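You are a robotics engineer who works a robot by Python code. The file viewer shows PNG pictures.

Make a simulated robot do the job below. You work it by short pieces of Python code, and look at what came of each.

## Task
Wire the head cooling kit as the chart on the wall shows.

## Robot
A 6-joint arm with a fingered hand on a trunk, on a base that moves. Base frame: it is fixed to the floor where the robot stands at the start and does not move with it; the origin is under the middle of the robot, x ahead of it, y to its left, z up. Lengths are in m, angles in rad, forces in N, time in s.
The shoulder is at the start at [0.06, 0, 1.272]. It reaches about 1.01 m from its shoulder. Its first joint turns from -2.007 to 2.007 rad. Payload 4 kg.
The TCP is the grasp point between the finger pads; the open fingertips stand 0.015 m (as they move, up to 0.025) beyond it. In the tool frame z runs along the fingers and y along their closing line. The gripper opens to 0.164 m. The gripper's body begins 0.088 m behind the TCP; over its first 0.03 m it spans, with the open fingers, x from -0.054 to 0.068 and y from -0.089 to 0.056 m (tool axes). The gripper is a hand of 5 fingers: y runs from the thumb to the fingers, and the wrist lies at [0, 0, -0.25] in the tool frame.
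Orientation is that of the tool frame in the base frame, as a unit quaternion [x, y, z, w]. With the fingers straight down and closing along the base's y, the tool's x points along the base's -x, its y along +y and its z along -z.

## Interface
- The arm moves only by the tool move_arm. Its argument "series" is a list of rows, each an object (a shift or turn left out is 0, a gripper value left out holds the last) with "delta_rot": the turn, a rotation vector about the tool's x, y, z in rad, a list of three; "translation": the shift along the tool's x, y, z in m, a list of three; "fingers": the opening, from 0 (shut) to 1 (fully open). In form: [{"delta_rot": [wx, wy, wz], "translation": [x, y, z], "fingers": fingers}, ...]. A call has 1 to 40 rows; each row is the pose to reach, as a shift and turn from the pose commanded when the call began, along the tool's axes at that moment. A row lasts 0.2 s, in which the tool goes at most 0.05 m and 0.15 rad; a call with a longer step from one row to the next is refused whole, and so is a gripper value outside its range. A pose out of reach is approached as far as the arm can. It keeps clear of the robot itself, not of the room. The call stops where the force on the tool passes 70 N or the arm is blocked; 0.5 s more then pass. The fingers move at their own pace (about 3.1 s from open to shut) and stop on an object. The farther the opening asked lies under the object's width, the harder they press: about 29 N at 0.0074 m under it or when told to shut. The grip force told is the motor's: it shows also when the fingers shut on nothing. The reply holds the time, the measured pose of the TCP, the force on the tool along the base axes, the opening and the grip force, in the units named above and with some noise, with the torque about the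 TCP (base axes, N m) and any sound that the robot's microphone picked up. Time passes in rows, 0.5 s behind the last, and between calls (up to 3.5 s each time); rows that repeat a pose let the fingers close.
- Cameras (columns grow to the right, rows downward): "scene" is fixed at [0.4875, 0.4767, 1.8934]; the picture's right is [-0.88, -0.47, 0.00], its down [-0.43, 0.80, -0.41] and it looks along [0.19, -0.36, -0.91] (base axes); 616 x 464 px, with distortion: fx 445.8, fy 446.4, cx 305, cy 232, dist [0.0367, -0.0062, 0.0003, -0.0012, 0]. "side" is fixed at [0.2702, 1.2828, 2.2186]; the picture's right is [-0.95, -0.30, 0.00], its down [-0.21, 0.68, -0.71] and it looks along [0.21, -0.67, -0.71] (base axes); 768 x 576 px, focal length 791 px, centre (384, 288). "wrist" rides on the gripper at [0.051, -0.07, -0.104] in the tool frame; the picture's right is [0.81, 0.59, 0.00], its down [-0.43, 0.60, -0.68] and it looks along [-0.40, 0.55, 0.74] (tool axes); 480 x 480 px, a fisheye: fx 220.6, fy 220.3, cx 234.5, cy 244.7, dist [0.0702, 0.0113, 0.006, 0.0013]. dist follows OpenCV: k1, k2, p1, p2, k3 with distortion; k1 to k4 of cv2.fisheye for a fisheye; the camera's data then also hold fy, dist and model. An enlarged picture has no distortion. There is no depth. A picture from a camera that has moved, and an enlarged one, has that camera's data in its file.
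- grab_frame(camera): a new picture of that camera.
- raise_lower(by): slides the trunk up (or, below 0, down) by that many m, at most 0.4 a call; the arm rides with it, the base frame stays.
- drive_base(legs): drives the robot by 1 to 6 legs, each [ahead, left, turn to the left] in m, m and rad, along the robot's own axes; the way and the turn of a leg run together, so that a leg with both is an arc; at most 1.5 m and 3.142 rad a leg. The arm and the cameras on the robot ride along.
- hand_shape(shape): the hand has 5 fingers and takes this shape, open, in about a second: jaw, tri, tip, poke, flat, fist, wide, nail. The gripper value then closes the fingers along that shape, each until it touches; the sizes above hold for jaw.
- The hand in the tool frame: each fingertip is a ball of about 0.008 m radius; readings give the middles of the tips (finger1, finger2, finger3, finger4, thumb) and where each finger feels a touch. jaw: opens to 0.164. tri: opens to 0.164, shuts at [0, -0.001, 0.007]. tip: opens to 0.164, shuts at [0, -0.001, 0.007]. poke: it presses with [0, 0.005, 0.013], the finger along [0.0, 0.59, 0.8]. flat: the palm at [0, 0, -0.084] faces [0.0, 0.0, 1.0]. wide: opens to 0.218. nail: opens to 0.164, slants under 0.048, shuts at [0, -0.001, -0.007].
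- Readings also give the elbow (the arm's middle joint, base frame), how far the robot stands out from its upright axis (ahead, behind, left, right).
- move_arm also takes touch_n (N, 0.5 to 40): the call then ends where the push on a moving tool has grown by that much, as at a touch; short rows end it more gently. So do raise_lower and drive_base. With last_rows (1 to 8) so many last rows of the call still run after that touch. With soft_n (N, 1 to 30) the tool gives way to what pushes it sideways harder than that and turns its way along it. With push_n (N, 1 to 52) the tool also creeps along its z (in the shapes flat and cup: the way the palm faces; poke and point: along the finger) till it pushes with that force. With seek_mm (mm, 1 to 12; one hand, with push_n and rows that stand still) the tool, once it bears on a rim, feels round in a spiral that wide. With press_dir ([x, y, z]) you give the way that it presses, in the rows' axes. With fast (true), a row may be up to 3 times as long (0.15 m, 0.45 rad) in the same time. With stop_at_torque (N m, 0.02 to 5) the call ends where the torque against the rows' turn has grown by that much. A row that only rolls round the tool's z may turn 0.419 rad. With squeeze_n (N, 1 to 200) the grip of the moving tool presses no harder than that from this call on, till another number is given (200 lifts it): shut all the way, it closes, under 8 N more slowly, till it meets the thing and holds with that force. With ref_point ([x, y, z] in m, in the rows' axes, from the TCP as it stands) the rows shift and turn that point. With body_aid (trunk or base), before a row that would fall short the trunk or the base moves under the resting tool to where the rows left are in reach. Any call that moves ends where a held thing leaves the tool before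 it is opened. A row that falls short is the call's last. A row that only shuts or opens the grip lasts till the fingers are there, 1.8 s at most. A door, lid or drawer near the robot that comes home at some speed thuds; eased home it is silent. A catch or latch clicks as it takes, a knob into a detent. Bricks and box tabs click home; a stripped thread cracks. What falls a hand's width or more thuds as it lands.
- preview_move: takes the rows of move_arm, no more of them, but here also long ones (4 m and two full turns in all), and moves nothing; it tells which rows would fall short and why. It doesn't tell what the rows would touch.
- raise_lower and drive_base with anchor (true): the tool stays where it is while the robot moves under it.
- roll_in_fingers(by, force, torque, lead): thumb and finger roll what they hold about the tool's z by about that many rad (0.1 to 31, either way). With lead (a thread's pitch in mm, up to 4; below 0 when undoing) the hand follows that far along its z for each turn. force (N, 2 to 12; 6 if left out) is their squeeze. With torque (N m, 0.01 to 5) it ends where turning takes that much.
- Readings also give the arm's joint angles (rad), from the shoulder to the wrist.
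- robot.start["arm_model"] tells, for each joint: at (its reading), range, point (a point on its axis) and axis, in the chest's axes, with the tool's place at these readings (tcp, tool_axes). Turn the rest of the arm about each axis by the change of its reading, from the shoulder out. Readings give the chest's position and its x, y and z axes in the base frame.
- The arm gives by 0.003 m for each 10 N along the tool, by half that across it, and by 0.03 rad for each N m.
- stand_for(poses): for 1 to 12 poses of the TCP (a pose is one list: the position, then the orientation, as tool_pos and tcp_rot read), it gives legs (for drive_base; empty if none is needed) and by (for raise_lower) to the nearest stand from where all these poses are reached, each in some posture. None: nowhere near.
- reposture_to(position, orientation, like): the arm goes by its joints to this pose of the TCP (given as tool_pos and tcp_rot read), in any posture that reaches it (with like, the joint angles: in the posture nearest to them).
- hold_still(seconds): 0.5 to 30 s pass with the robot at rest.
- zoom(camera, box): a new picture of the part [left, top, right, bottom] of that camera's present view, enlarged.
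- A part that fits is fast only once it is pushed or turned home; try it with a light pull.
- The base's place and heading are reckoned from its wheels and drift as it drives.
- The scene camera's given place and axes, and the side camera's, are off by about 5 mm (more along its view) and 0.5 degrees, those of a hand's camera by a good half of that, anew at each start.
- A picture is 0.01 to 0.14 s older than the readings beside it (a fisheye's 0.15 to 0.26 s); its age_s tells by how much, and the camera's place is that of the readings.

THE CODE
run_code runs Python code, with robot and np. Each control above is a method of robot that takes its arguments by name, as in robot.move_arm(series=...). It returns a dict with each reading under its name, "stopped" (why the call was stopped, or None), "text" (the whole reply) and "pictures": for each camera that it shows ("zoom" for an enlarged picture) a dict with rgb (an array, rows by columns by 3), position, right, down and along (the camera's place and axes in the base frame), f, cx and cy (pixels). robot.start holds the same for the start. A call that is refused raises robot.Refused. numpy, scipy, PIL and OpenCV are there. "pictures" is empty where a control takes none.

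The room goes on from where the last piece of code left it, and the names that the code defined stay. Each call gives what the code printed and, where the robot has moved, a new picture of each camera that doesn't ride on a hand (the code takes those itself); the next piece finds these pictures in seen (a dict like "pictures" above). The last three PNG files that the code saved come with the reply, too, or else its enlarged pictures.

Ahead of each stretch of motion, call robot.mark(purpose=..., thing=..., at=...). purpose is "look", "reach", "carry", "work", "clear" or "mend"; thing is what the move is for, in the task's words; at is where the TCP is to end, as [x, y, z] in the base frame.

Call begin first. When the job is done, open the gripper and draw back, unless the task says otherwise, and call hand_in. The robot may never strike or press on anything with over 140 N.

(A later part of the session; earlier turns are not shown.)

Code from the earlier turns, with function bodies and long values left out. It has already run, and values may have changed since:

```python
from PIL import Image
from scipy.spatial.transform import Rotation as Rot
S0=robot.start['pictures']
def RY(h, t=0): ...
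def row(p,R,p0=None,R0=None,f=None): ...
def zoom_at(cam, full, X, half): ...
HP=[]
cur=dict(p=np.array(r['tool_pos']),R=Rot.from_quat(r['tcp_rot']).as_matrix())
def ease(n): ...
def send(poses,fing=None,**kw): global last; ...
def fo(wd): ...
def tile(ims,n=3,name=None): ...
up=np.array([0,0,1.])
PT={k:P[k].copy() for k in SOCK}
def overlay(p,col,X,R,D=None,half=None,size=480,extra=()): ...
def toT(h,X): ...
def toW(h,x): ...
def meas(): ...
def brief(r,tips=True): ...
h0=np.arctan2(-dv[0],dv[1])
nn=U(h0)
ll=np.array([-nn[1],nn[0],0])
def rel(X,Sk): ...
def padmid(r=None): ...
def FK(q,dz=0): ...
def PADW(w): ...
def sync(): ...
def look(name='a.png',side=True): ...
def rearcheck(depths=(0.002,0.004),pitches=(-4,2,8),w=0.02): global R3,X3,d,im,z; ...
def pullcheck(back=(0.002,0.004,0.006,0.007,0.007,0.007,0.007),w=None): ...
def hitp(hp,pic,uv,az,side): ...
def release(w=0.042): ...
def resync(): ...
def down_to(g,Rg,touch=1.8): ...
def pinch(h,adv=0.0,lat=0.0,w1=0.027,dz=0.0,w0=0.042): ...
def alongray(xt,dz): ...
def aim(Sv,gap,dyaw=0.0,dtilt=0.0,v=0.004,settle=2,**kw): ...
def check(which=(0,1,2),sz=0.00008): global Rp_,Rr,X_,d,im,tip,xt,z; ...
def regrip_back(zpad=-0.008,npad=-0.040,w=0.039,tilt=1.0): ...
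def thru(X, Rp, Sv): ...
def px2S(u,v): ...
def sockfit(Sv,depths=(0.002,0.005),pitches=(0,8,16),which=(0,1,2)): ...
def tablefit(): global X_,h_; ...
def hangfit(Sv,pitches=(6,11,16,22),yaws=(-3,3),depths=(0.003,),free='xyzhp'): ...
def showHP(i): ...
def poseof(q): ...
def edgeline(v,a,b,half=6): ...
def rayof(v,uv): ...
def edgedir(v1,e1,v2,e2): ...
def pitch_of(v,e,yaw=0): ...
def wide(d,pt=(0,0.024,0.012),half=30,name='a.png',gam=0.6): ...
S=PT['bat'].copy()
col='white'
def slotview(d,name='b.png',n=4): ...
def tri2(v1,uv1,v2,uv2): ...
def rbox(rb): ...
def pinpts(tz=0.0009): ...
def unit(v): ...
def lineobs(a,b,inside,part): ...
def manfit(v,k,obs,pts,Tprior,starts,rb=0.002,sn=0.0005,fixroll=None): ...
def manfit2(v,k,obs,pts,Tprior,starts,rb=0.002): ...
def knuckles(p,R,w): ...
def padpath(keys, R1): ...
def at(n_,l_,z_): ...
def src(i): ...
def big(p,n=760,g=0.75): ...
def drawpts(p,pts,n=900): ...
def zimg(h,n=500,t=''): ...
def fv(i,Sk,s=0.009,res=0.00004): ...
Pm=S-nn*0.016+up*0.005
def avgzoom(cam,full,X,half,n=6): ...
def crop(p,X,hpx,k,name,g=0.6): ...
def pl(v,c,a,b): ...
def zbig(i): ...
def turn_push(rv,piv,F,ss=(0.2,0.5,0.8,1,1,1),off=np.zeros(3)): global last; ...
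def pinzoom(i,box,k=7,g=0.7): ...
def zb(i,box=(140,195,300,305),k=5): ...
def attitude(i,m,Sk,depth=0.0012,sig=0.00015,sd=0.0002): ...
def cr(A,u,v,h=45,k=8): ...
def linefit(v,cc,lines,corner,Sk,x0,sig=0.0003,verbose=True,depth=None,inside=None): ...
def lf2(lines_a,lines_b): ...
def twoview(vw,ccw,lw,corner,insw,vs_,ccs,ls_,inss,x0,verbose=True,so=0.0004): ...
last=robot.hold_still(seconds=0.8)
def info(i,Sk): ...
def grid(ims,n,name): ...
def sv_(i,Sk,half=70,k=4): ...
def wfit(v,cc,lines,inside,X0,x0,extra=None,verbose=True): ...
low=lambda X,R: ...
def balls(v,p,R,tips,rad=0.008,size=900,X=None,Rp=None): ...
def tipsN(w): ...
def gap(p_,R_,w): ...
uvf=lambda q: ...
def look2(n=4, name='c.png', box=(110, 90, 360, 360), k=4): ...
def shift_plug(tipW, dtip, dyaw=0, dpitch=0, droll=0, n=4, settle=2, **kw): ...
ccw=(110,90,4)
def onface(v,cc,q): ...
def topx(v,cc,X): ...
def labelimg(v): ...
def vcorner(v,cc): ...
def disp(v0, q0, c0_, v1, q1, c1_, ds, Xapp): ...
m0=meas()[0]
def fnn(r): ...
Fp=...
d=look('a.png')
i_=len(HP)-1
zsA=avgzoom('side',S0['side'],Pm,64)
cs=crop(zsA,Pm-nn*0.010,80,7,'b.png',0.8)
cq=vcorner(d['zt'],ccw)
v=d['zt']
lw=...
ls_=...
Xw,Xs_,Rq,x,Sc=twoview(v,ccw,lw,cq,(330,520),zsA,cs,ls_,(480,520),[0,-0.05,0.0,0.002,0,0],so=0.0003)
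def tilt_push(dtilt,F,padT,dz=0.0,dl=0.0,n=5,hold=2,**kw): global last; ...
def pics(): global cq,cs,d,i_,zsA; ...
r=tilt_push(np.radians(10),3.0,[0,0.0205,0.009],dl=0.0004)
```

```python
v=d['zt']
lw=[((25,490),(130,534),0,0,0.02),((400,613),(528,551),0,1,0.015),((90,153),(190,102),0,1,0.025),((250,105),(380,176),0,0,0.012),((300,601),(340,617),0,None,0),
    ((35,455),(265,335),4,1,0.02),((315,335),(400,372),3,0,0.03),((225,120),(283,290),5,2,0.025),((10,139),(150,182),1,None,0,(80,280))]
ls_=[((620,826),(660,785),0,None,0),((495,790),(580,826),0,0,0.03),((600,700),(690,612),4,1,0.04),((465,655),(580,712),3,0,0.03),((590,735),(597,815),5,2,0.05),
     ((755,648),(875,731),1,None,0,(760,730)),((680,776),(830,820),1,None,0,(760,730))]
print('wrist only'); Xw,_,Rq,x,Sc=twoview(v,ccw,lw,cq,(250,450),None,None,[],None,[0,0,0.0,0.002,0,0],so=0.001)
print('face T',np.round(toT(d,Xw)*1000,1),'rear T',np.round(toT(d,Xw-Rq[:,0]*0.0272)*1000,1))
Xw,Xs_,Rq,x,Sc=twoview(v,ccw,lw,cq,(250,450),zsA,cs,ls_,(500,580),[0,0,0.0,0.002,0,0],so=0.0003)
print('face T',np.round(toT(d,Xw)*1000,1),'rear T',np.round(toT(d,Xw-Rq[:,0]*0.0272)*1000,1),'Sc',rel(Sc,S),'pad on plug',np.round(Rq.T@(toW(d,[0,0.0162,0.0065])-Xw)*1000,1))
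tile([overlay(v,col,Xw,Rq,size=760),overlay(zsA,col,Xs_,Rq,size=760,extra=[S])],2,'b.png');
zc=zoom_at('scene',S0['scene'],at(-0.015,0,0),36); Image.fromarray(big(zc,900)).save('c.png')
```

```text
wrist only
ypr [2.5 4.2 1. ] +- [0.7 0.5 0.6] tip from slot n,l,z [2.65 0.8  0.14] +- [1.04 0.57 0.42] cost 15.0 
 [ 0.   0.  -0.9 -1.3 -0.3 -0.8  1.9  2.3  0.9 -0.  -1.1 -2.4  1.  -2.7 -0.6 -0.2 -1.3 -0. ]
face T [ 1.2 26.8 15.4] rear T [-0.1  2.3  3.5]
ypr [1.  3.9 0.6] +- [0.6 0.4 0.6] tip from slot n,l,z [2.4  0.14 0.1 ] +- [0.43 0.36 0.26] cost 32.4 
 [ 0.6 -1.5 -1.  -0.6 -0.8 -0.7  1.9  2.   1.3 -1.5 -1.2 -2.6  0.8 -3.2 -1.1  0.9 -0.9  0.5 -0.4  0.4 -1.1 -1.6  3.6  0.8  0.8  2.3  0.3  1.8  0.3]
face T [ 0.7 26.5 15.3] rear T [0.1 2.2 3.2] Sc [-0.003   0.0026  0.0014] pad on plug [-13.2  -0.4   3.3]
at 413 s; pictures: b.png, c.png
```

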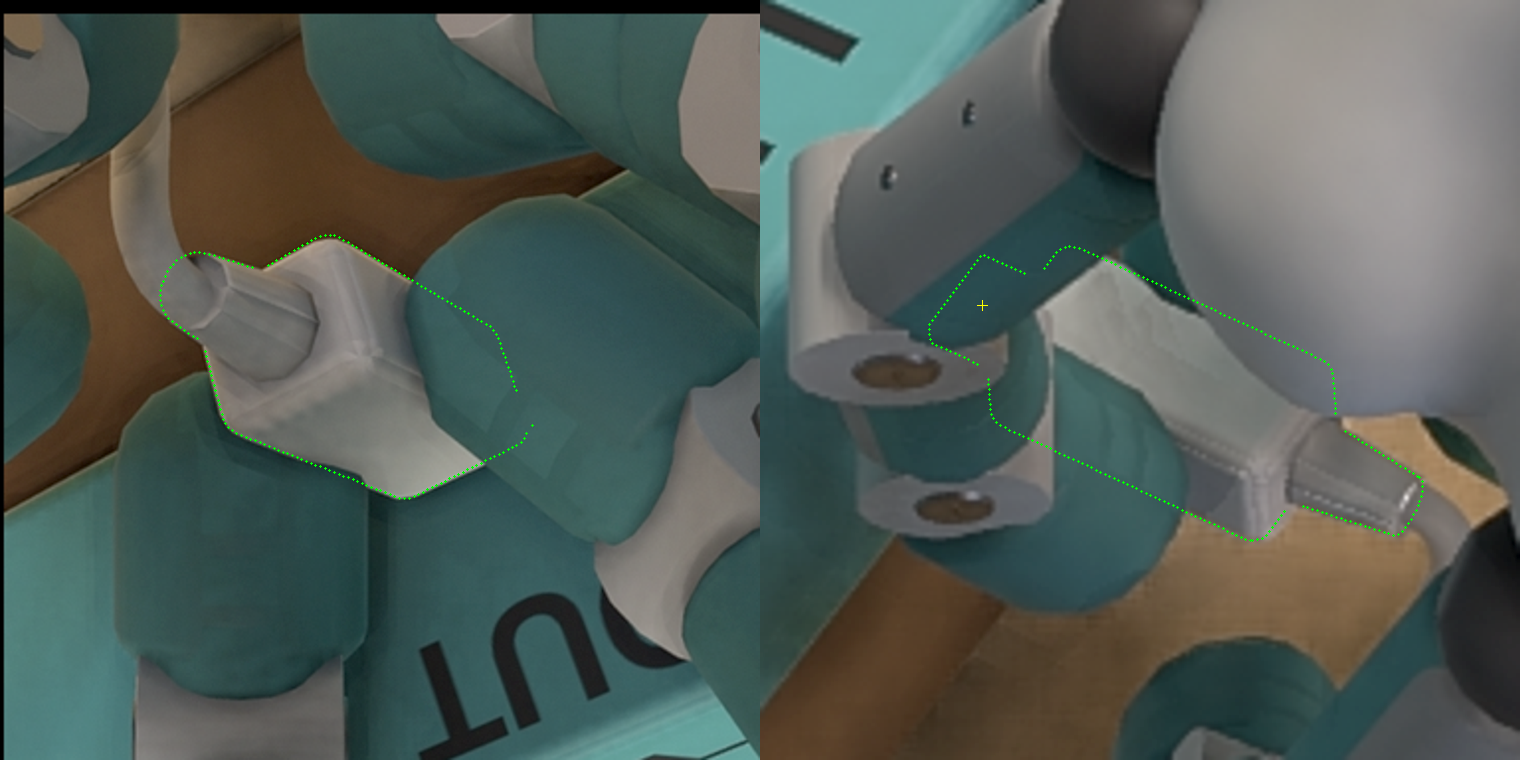

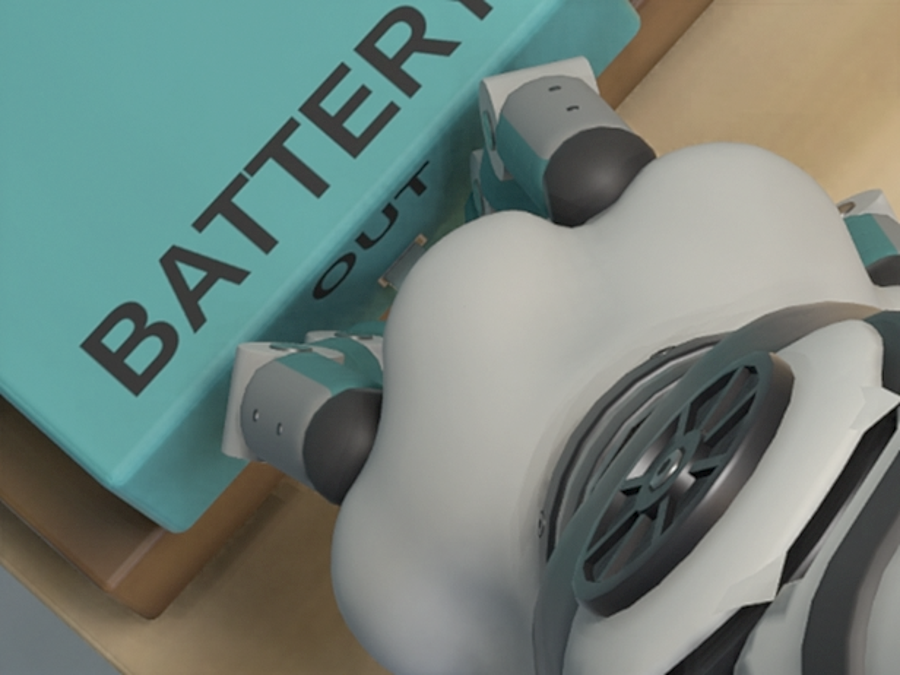

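```python
ptest=[row(cur['p'],Rot.from_rotvec(-ll*np.radians(14)).as_matrix()@cur['R'])]; print(robot.preview_move(series=ptest)['text'].split('\n')[0])
robot.mark(purpose='work',thing='white plug into BATTERY OUT slot (press home)',at=[float(v) for v in meas()[0]+nn*0.003-up*0.003])
r=tilt_push(np.radians(13),4.5,[0,0.0162,0.0066],dz=0.0014,dl=0.0002,n=6,hold=2); brief(r); pics()
def scenez(name='d.png'):
    zc=avgzoom('scene',S0['scene'],at(-0.012,0,0),39); c_=crop(zc,at(-0.010,0,0),70,7,name,0.75); return zc,c_
zc,cc_=scenez(); Image.fromarray(zb(i_,(70,50,320,320),4)).save('c.png')
```

```text
every row is in reach
t 415.0 stop None p [0.7805, 0.4038, 0.8935] h -10.07 tilt 43.35 roll -0.26 F [-2.4, 0.3, -0.7] T [0.06, 0.03, 0.03] w 0.0277 ff 0.0
  tips [[0.0195, -0.0066, 0.0057], [0.0125, 0.0191, 0.0067], [-0.0133, 0.0177, 0.0067], [-0.0191, -0.006, 0.0072], [0.0003, -0.0222, 0.0059]]
   mean force: [-2.49, 0.49, -0.84]
   touch: [-, [0.007, 0.0189, 0.0074], [-0.0071, 0.0188, 0.007], -, -]
tcp [-0.0351  0.0002 -0.002 ] [-0.0339 -0.0001 -0.002 ] pads [-0.0159 -0.0005  0.0058]
label match 0.959 -8 15
at 417 s; pictures: scene, side, b.png, d.png, c.png
```

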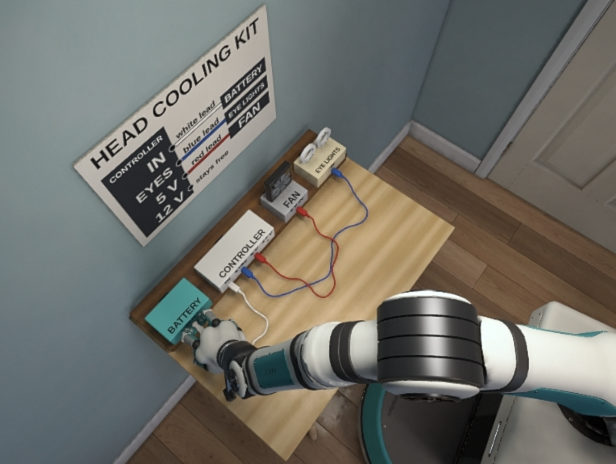

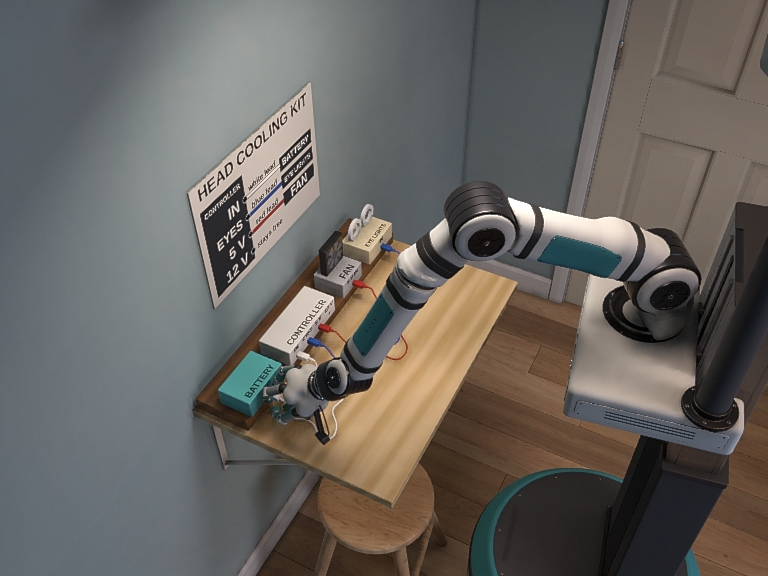

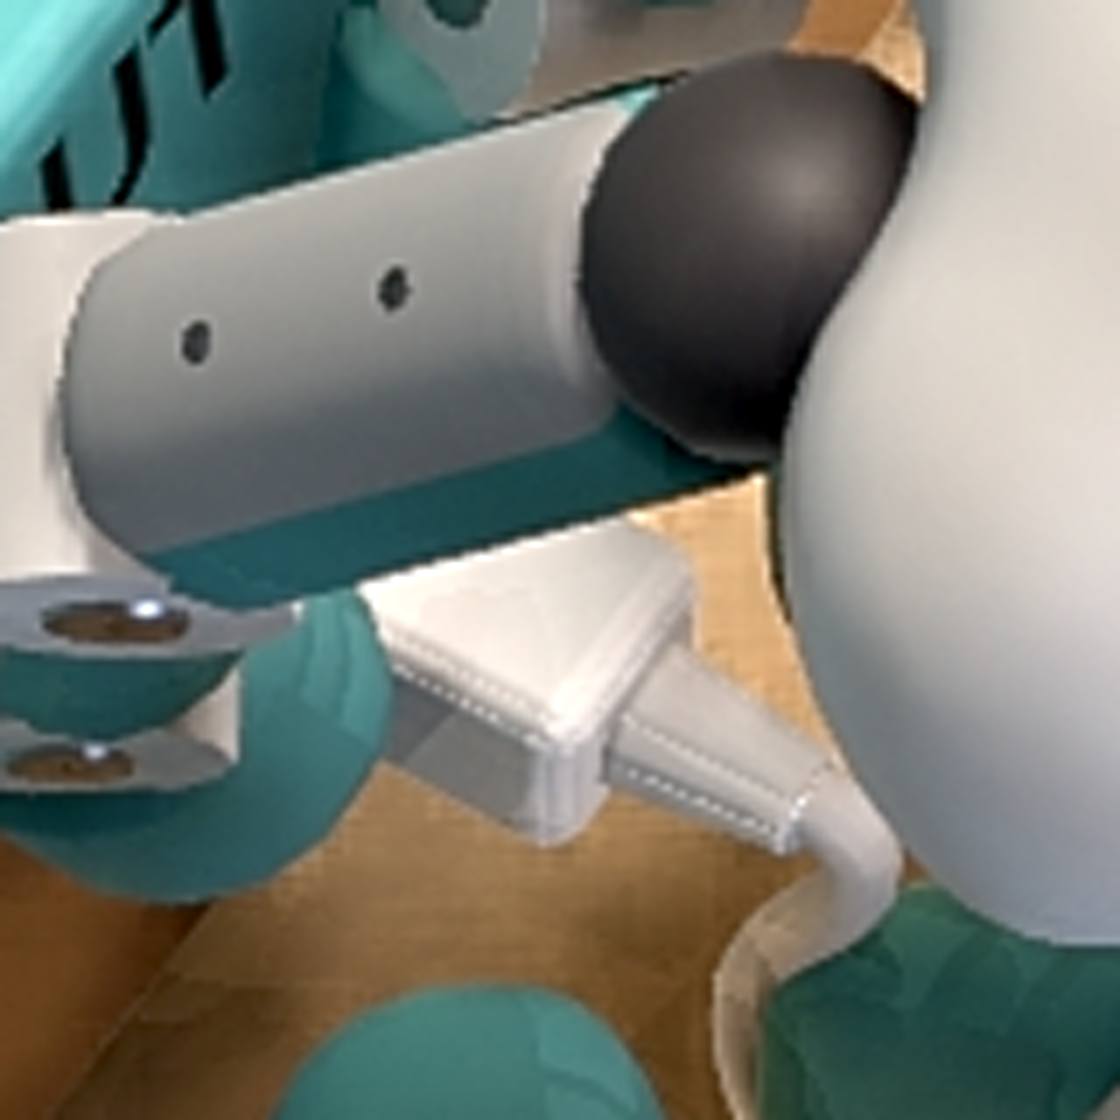

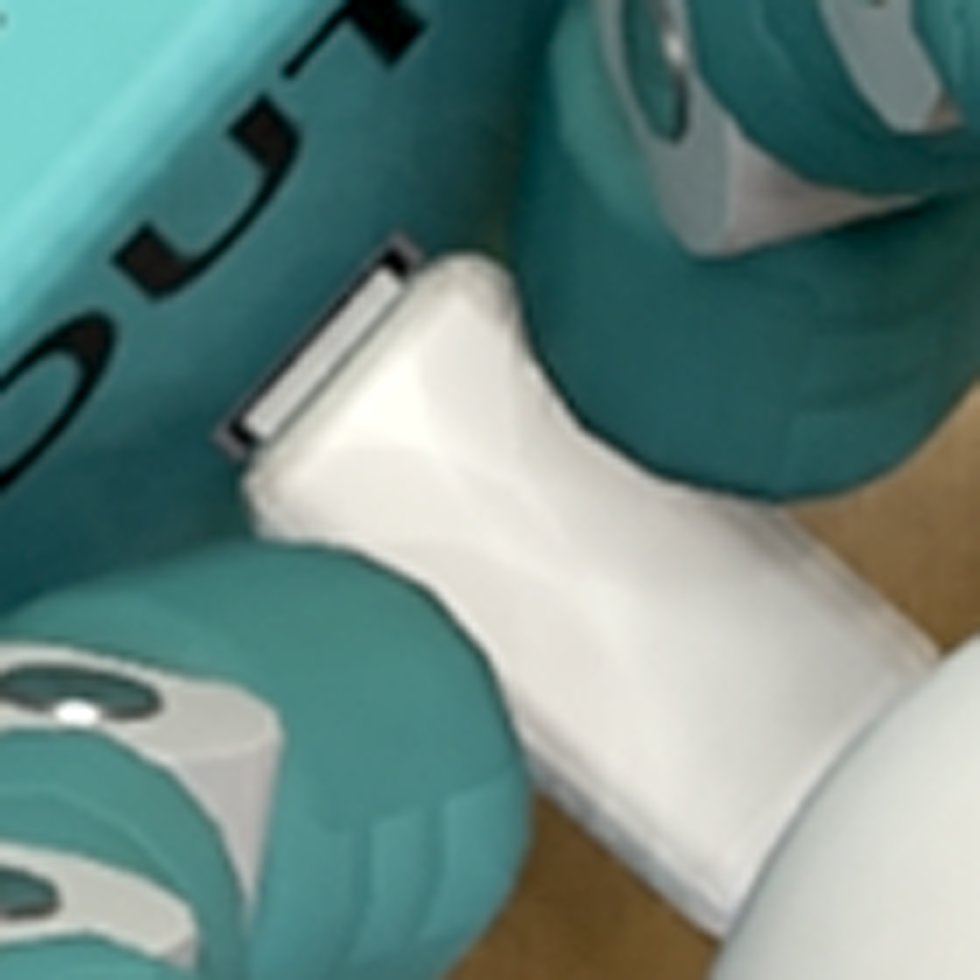

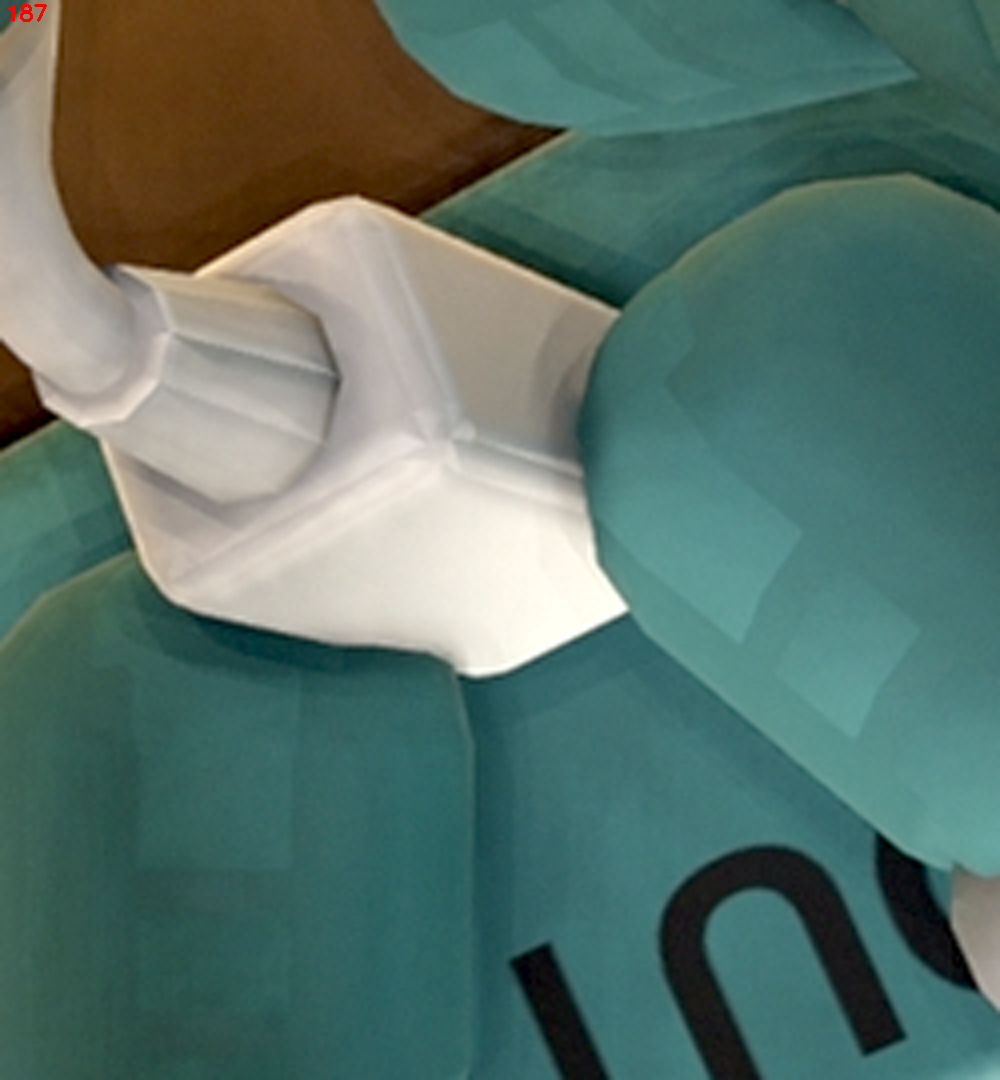

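```python
v=d['zt']; ccw2=(70,50,4); cq=vcorner(v,ccw2)
lw=[((190,609),(300,638),0,0,0.02),((510,668),(622,612),0,1,0.015),((205,268),(315,206),0,1,0.02),((385,207),(610,308),0,0,0.008),((103,450),(140,560),0,2,0.02),
    ((185,585),(420,450),4,1,0.02),((475,447),(575,475),3,0,0.03),((365,225),(435,410),5,2,0.025),((150,269),(280,283),1,None,0,(220,400))]
ls_=[((575,835),(603,800),0,None,0),((395,766),(520,832),0,0,0.02),((565,735),(680,580),4,1,0.03),((400,655),(530,722),3,0,0.03),((552,765),(552,830),5,2,0.05),((635,524),(675,548),0,None,0),((693,585),(692,640),0,None,0),
     ((705,662),(825,758),1,None,0,(700,750)),((630,786),(775,848),1,None,0,(700,750))]
print('wrist only'); Xw,_,Rq,x,Sc=twoview(v,ccw2,lw,cq,(380,520),None,None,[],None,[0,0,0.0,0.004,0,0],so=0.001)
Xw,Xs_,Rq,x,Sc=twoview(v,ccw2,lw,cq,(380,520),zsA,cs,ls_,(540,660),[0,0,0.0,0.004,0,0],so=0.0003)
print('face T',np.round(toT(d,Xw)*1000,1),'rear T',np.round(toT(d,Xw-Rq[:,0]*0.0272)*1000,1),'Sc',rel(Sc,S),'pad on plug',np.round(Rq.T@(toW(d,[0,0.0184,0.007])-Xw)*1000,1))
tile([overlay(v,col,Xw,Rq,size=600),overlay(zsA,col,Xs_,Rq,size=600,extra=[S]),overlay(zc,col,Xs_,Rq,size=600,extra=[S])],3,'b.png'); print(last['text'])
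```

```text
label match 0.959 -8 15
wrist only
ypr [ 0.4  9.5 -0.8] +- [0.5 0.4 0.5] tip from slot n,l,z [4.82 0.17 0.51] +- [1.11 0.43 0.25] cost 9.8 
 [ 0.  -0.  -1.2 -0.7 -0.3 -1.2  1.1  1.2  0.8  0.1 -0.5 -1.  -0.9 -0.6 -3.  -1.  -0.1  0.4  0.4]
ypr [ 0.2  9.4 -0.9] +- [0.4 0.4 0.4] tip from slot n,l,z [4.8  0.11 0.45] +- [0.38 0.24 0.19] cost 14.6 
 [ 0.4 -0.6 -1.3 -0.7 -0.5 -1.3  1.1  1.2  0.8  0.  -0.6 -1.2 -1.1 -0.5 -2.7 -1.   0.2  0.6  0.5 -1.3  0.6 -0.5  0.  -0.1 -0.  -0.7  0.9  0.5  0.6
  0.3  1.6  1.4]
face T [ 0.2 23.4 19.5] rear T [0.1 0.9 4.3] Sc [-0.003   0.0002  0.0006] pad on plug [-11.2  -0.2   7.5]
time_s: 415.0
tool_pos: [0.7805, 0.4038, 0.8935]
tcp_rot: [0.713, 0.596, 0.235, 0.285]
force: [-2.4, 0.3, -0.7]
mean force: [-2.49, 0.49, -0.84]
torque: [0.06, 0.03, 0.03]
width: 0.0277
finger_force: 0.0
shape: jaw
fingertips: [[0.0195, -0.0066, 0.0057], [0.0125, 0.0191, 0.0067], [-0.0133, 0.0177, 0.0067], [-0.0191, -0.006, 0.0072], [0.0003, -0.0222, 0.0059]]
touch: [-, [0.007, 0.0189, 0.0074], [-0.0071, 0.0188, 0.007], -, -]
joint angles: [-0.435, 1.028, 0.0, 1.649, -1.991, 0.449, 2.501]
elbow: [0.4137, 0.3418, 1.422]
joints allow a turn about the tool's z of: [0.524, -5.411]
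trunk travel left (down, up): [-0.8, 0.19]
robot x, y, heading: [0.0614, 0.2078, -0.003]
stands out: [0.754, 0.331, 0.308, 0.308]
chest position: [0.0637, 0.2111, 1.2716]
chest axes: [[1.0, -0.0025, -0.0017], [0.0025, 1.0, -0.0019], [0.0017, 0.0019, 1.0]]
at 417 s; pictures: b.png
```

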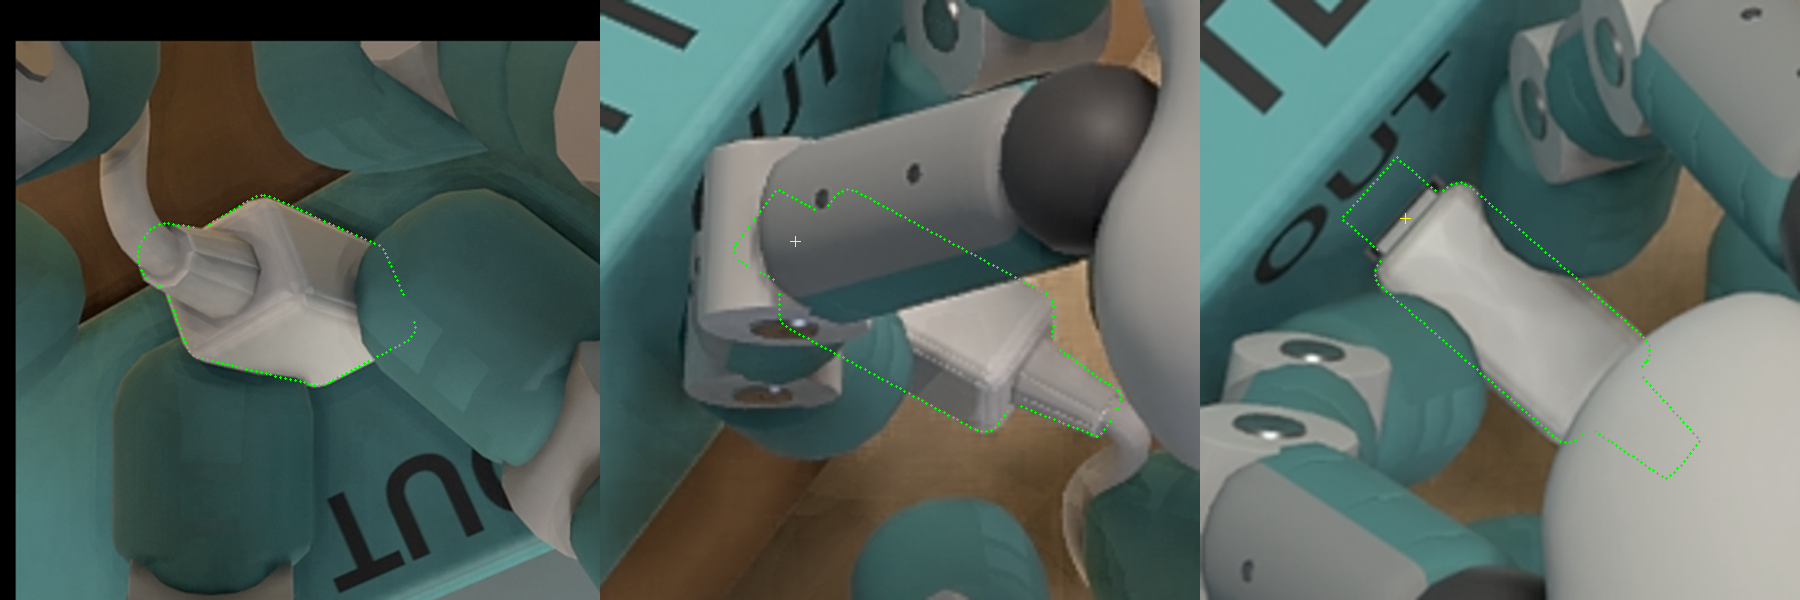

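```python
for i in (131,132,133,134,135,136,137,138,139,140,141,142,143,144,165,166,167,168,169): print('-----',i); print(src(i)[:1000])
for i in range(86,98): info(i,PT['EYES'])
```

```text
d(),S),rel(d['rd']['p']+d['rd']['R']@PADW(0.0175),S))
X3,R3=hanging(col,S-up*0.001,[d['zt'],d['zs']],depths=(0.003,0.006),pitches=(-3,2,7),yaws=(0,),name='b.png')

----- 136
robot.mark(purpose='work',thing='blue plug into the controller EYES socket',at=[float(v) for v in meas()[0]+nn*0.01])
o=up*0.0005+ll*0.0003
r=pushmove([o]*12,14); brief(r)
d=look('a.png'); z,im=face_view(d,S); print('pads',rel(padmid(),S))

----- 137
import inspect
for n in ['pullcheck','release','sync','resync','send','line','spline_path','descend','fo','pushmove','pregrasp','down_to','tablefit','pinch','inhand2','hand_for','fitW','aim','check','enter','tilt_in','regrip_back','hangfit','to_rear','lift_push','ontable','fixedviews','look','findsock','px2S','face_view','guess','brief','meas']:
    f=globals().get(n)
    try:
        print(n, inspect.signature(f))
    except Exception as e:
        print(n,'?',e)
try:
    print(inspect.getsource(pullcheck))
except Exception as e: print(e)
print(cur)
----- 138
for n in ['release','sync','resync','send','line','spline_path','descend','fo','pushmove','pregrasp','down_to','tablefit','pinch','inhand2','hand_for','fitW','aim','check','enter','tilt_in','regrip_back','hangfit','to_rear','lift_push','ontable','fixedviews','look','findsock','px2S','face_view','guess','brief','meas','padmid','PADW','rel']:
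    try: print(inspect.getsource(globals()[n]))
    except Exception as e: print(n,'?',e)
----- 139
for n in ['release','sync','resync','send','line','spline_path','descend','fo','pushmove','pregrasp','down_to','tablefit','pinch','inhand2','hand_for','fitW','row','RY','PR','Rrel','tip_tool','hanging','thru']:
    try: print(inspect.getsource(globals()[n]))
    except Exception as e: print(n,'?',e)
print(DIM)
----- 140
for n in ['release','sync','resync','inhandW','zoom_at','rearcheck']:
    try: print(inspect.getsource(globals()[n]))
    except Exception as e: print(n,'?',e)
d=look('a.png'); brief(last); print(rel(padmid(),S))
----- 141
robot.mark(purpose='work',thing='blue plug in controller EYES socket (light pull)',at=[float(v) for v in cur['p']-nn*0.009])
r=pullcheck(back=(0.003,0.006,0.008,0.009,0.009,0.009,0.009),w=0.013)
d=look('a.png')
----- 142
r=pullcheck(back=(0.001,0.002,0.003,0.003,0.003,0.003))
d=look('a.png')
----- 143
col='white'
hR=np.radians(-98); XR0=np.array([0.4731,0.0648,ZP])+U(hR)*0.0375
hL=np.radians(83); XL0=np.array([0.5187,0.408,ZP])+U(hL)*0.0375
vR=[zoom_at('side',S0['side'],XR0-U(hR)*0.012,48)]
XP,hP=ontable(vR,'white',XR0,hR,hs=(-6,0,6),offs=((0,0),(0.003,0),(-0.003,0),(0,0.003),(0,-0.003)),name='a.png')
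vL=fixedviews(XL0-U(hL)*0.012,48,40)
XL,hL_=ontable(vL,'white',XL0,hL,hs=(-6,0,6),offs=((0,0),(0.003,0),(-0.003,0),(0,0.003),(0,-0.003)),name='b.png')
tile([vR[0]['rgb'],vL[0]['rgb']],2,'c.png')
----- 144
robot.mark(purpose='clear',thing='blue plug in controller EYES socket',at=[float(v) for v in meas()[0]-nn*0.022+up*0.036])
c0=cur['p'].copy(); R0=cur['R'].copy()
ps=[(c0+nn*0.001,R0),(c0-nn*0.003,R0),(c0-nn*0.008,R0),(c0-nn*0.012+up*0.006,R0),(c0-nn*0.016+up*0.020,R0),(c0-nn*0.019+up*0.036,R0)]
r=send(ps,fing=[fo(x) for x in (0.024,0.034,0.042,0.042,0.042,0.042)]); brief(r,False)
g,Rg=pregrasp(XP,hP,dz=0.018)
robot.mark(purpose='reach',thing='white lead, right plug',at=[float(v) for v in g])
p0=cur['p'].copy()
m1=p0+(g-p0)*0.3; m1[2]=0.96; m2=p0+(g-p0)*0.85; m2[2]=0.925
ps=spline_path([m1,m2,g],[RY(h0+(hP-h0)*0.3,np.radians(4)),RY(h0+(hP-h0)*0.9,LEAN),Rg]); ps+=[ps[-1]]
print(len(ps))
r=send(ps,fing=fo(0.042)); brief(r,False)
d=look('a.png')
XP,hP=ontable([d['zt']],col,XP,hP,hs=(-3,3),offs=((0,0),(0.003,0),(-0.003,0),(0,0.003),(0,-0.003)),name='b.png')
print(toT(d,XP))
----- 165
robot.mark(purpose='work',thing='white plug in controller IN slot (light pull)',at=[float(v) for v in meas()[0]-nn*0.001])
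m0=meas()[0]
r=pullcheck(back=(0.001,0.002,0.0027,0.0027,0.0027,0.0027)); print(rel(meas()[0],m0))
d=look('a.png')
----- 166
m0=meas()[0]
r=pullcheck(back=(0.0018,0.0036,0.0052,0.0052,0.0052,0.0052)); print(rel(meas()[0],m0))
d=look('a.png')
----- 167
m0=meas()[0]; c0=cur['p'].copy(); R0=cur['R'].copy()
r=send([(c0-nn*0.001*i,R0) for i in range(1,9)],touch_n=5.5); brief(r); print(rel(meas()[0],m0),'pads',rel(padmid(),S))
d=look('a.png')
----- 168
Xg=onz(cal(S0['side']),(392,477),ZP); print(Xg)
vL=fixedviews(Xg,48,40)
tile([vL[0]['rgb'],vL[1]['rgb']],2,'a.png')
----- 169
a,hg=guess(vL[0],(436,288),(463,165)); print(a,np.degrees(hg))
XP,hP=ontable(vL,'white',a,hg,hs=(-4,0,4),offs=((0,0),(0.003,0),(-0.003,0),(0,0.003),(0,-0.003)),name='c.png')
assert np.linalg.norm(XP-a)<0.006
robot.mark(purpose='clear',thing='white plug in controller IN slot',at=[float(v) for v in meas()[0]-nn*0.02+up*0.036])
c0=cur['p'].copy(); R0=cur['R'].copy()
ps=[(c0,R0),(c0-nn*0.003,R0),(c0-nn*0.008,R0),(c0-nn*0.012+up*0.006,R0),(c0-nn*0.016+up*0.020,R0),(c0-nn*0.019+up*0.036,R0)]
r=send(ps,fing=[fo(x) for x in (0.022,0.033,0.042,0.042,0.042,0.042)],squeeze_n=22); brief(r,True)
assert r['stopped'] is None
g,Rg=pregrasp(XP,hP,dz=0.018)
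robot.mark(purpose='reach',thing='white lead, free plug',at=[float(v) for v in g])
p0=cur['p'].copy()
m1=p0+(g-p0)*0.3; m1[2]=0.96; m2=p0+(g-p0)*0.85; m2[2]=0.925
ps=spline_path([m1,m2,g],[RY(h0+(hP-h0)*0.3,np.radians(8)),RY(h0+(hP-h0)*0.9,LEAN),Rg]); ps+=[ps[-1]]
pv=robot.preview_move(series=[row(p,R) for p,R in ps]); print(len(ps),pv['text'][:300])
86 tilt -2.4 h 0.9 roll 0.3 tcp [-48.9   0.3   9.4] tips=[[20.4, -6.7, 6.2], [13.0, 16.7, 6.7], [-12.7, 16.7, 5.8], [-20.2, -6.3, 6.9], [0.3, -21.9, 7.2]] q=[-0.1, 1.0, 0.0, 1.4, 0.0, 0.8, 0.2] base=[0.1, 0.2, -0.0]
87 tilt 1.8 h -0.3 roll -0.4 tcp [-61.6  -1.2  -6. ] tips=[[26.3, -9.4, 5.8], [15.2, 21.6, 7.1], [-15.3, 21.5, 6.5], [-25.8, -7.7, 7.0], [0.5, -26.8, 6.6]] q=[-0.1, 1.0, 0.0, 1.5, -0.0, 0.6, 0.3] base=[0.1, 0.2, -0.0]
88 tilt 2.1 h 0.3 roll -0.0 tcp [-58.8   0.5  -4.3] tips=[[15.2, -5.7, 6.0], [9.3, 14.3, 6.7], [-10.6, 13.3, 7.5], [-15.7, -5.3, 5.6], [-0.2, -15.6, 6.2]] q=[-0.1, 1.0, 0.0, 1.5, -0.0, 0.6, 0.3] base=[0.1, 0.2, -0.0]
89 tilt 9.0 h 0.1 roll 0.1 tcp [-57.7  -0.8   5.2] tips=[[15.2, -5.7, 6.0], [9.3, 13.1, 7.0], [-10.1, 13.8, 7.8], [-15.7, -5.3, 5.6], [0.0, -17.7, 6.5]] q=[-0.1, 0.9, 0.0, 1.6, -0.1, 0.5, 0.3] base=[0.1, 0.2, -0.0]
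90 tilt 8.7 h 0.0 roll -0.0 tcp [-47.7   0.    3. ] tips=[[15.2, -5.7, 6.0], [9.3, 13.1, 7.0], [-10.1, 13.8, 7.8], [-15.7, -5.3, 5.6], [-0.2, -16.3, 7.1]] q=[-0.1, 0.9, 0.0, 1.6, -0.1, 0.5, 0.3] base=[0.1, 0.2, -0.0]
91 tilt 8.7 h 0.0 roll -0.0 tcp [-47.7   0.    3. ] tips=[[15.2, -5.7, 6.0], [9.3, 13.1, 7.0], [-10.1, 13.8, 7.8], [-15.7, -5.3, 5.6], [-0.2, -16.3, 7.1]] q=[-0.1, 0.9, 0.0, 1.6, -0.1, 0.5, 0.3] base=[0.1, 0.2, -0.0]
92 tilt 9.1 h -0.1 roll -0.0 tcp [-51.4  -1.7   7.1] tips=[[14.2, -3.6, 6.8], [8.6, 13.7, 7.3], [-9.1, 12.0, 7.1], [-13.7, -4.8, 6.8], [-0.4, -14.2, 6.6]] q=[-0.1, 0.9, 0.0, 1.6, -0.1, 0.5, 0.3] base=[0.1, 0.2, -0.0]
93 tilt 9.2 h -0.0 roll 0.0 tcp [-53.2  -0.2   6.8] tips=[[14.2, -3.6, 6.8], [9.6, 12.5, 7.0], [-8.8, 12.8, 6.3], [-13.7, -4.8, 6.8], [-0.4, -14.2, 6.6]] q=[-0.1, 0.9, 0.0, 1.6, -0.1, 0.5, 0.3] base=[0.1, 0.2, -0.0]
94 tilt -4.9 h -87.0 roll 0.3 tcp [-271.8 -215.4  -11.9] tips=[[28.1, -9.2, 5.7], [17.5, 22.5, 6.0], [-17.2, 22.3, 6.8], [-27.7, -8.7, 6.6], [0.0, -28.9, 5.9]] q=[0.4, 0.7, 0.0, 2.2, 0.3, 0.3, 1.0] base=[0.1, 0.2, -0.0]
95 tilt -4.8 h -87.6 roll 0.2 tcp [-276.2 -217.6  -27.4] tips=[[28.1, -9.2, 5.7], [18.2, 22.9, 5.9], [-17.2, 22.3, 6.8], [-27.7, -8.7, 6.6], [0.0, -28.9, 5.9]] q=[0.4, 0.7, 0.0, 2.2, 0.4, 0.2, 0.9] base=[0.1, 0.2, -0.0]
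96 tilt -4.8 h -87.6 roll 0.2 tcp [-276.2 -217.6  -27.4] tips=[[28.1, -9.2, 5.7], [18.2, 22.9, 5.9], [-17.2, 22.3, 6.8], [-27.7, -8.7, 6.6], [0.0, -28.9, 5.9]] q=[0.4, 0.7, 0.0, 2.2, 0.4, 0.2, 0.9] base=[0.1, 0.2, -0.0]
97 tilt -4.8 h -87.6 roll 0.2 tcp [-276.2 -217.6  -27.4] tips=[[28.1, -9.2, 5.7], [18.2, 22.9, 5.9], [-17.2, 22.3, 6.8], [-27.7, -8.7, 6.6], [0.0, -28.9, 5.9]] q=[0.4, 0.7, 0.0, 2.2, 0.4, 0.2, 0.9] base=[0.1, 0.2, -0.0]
at 417 s; pictures: none, as the robot has not moved
```

```python
cur['p']=(d['rd']['p']+meas()[0])/2; cur['R']=meas()[1]
p,R=cur['p'].copy(),cur['R'].copy(); R1=RY(h0,np.radians(10)); rv=Rot.from_matrix(R1@R.T).as_rotvec()
Xh,Rh=Xw.copy(),Rq.copy(); Xq,Rq=Xh,Rh
w1=0.039; P0=p+R@PADW(w1); Pend=Xh-Rh[:,0]*0.0292+up*0.0000; print('from',rel(P0,S),'to',rel(Pend,S))
ps=[(p-nn*0.0008,R),(p-nn*0.0025,R)]; ws=[0.033,w1]; P0=P0-nn*0.0025
for a,sr,b in ((0.15,0.05,0.03),(0.38,0.17,0.1),(0.6,0.33,0.22),(0.78,0.5,0.4),(0.9,0.66,0.6),(0.97,0.8,0.78),(1,0.91,0.92),(1,0.98,0.99),(1,1,1),(1,1,1)):
    Q=Rot.from_rotvec(rv*sr).as_matrix(); e=Pend-P0; pad=P0+(e-up*e[2])*a+up*e[2]*b; ps.append((pad-Q@R@PADW(w1),Q@R)); ws.append(w1)
print([float(knuckles(p_,R_,w)) for (p_,R_),w in zip(ps,ws)]); print([[float(x) for x in gap(p_,R_,w)] for (p_,R_),w in zip(ps,ws)])
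print('thumb',[np.round(rel(p_+R_@np.array(tipsN(w)[4]),S)[[0,2]]*1000).tolist() for (p_,R_),w in zip(ps,ws)])
print(robot.preview_move(series=[row(*x_) for x_ in ps])['text'].split('\n')[0])
```

```text
from [-0.0135  0.0001  0.0082] to [-0.0335  0.0002 -0.0048]
[3.7, 3.8, 5.9, 8.7, 10.9, 12.3, 12.9, 11.2, 8.7, 6.8, 6.2, 6.2]
[[-0.2, 0.4], [2.1, 2.6], [2.1, 2.6], [2.1, 2.5], [1.8, 2.1], [1.4, 1.6], [1.3, 1.5], [1.4, 1.5], [1.6, 1.6], [1.6, 1.6], [1.6, 1.6], [1.6, 1.6]]
thumb [[-48.0, -24.0], [-52.0, -26.0], [-56.0, -25.0], [-62.0, -24.0], [-69.0, -21.0], [-74.0, -19.0], [-78.0, -18.0], [-81.0, -16.0], [-82.0, -15.0], [-82.0, -14.0], [-83.0, -13.0], [-83.0, -13.0]]
every row is in reach
at 417 s; pictures: scene, side
```

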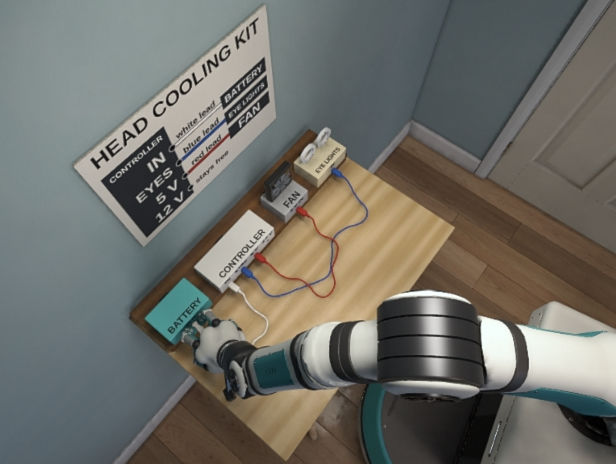

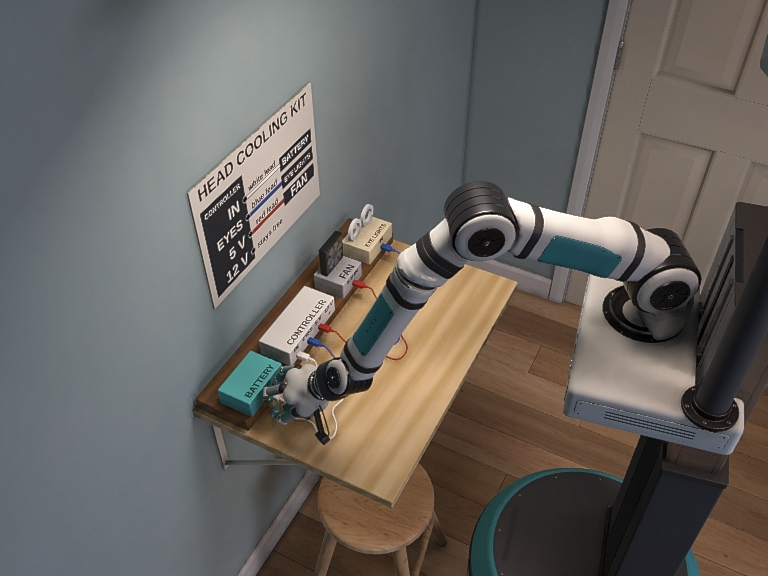

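```python
ws=[0.034,0.042]+[0.044]*(len(ps)-2)
robot.mark(purpose='reach',thing='rear face of the white plug in BATTERY OUT',at=[float(v) for v in ps[-1][0]])
r=send(ps,fing=[fo(w) for w in ws]); brief(r); pics()
```

```text
t 419.7 stop None p [0.7594, 0.4091, 0.8953] h -10.37 tilt 9.99 roll 0.33 F [-0.2, -0.8, 0.3] T [0.01, 0.02, -0.01] w 0.0446 ff 0.1
  tips [[0.0286, -0.009, 0.0062], [0.0179, 0.0236, 0.007], [-0.0168, 0.0246, 0.0057], [-0.0282, -0.0091, 0.0071], [0.0005, -0.0298, 0.0069]]
tcp [-0.0558  0.0007 -0.0005] [-0.0556  0.0014 -0.0002] pads [-0.0307  0.0019 -0.0023]
label match 0.988 -26 -22
at 420 s; pictures: scene, side, a.png, c.png, b.png
```

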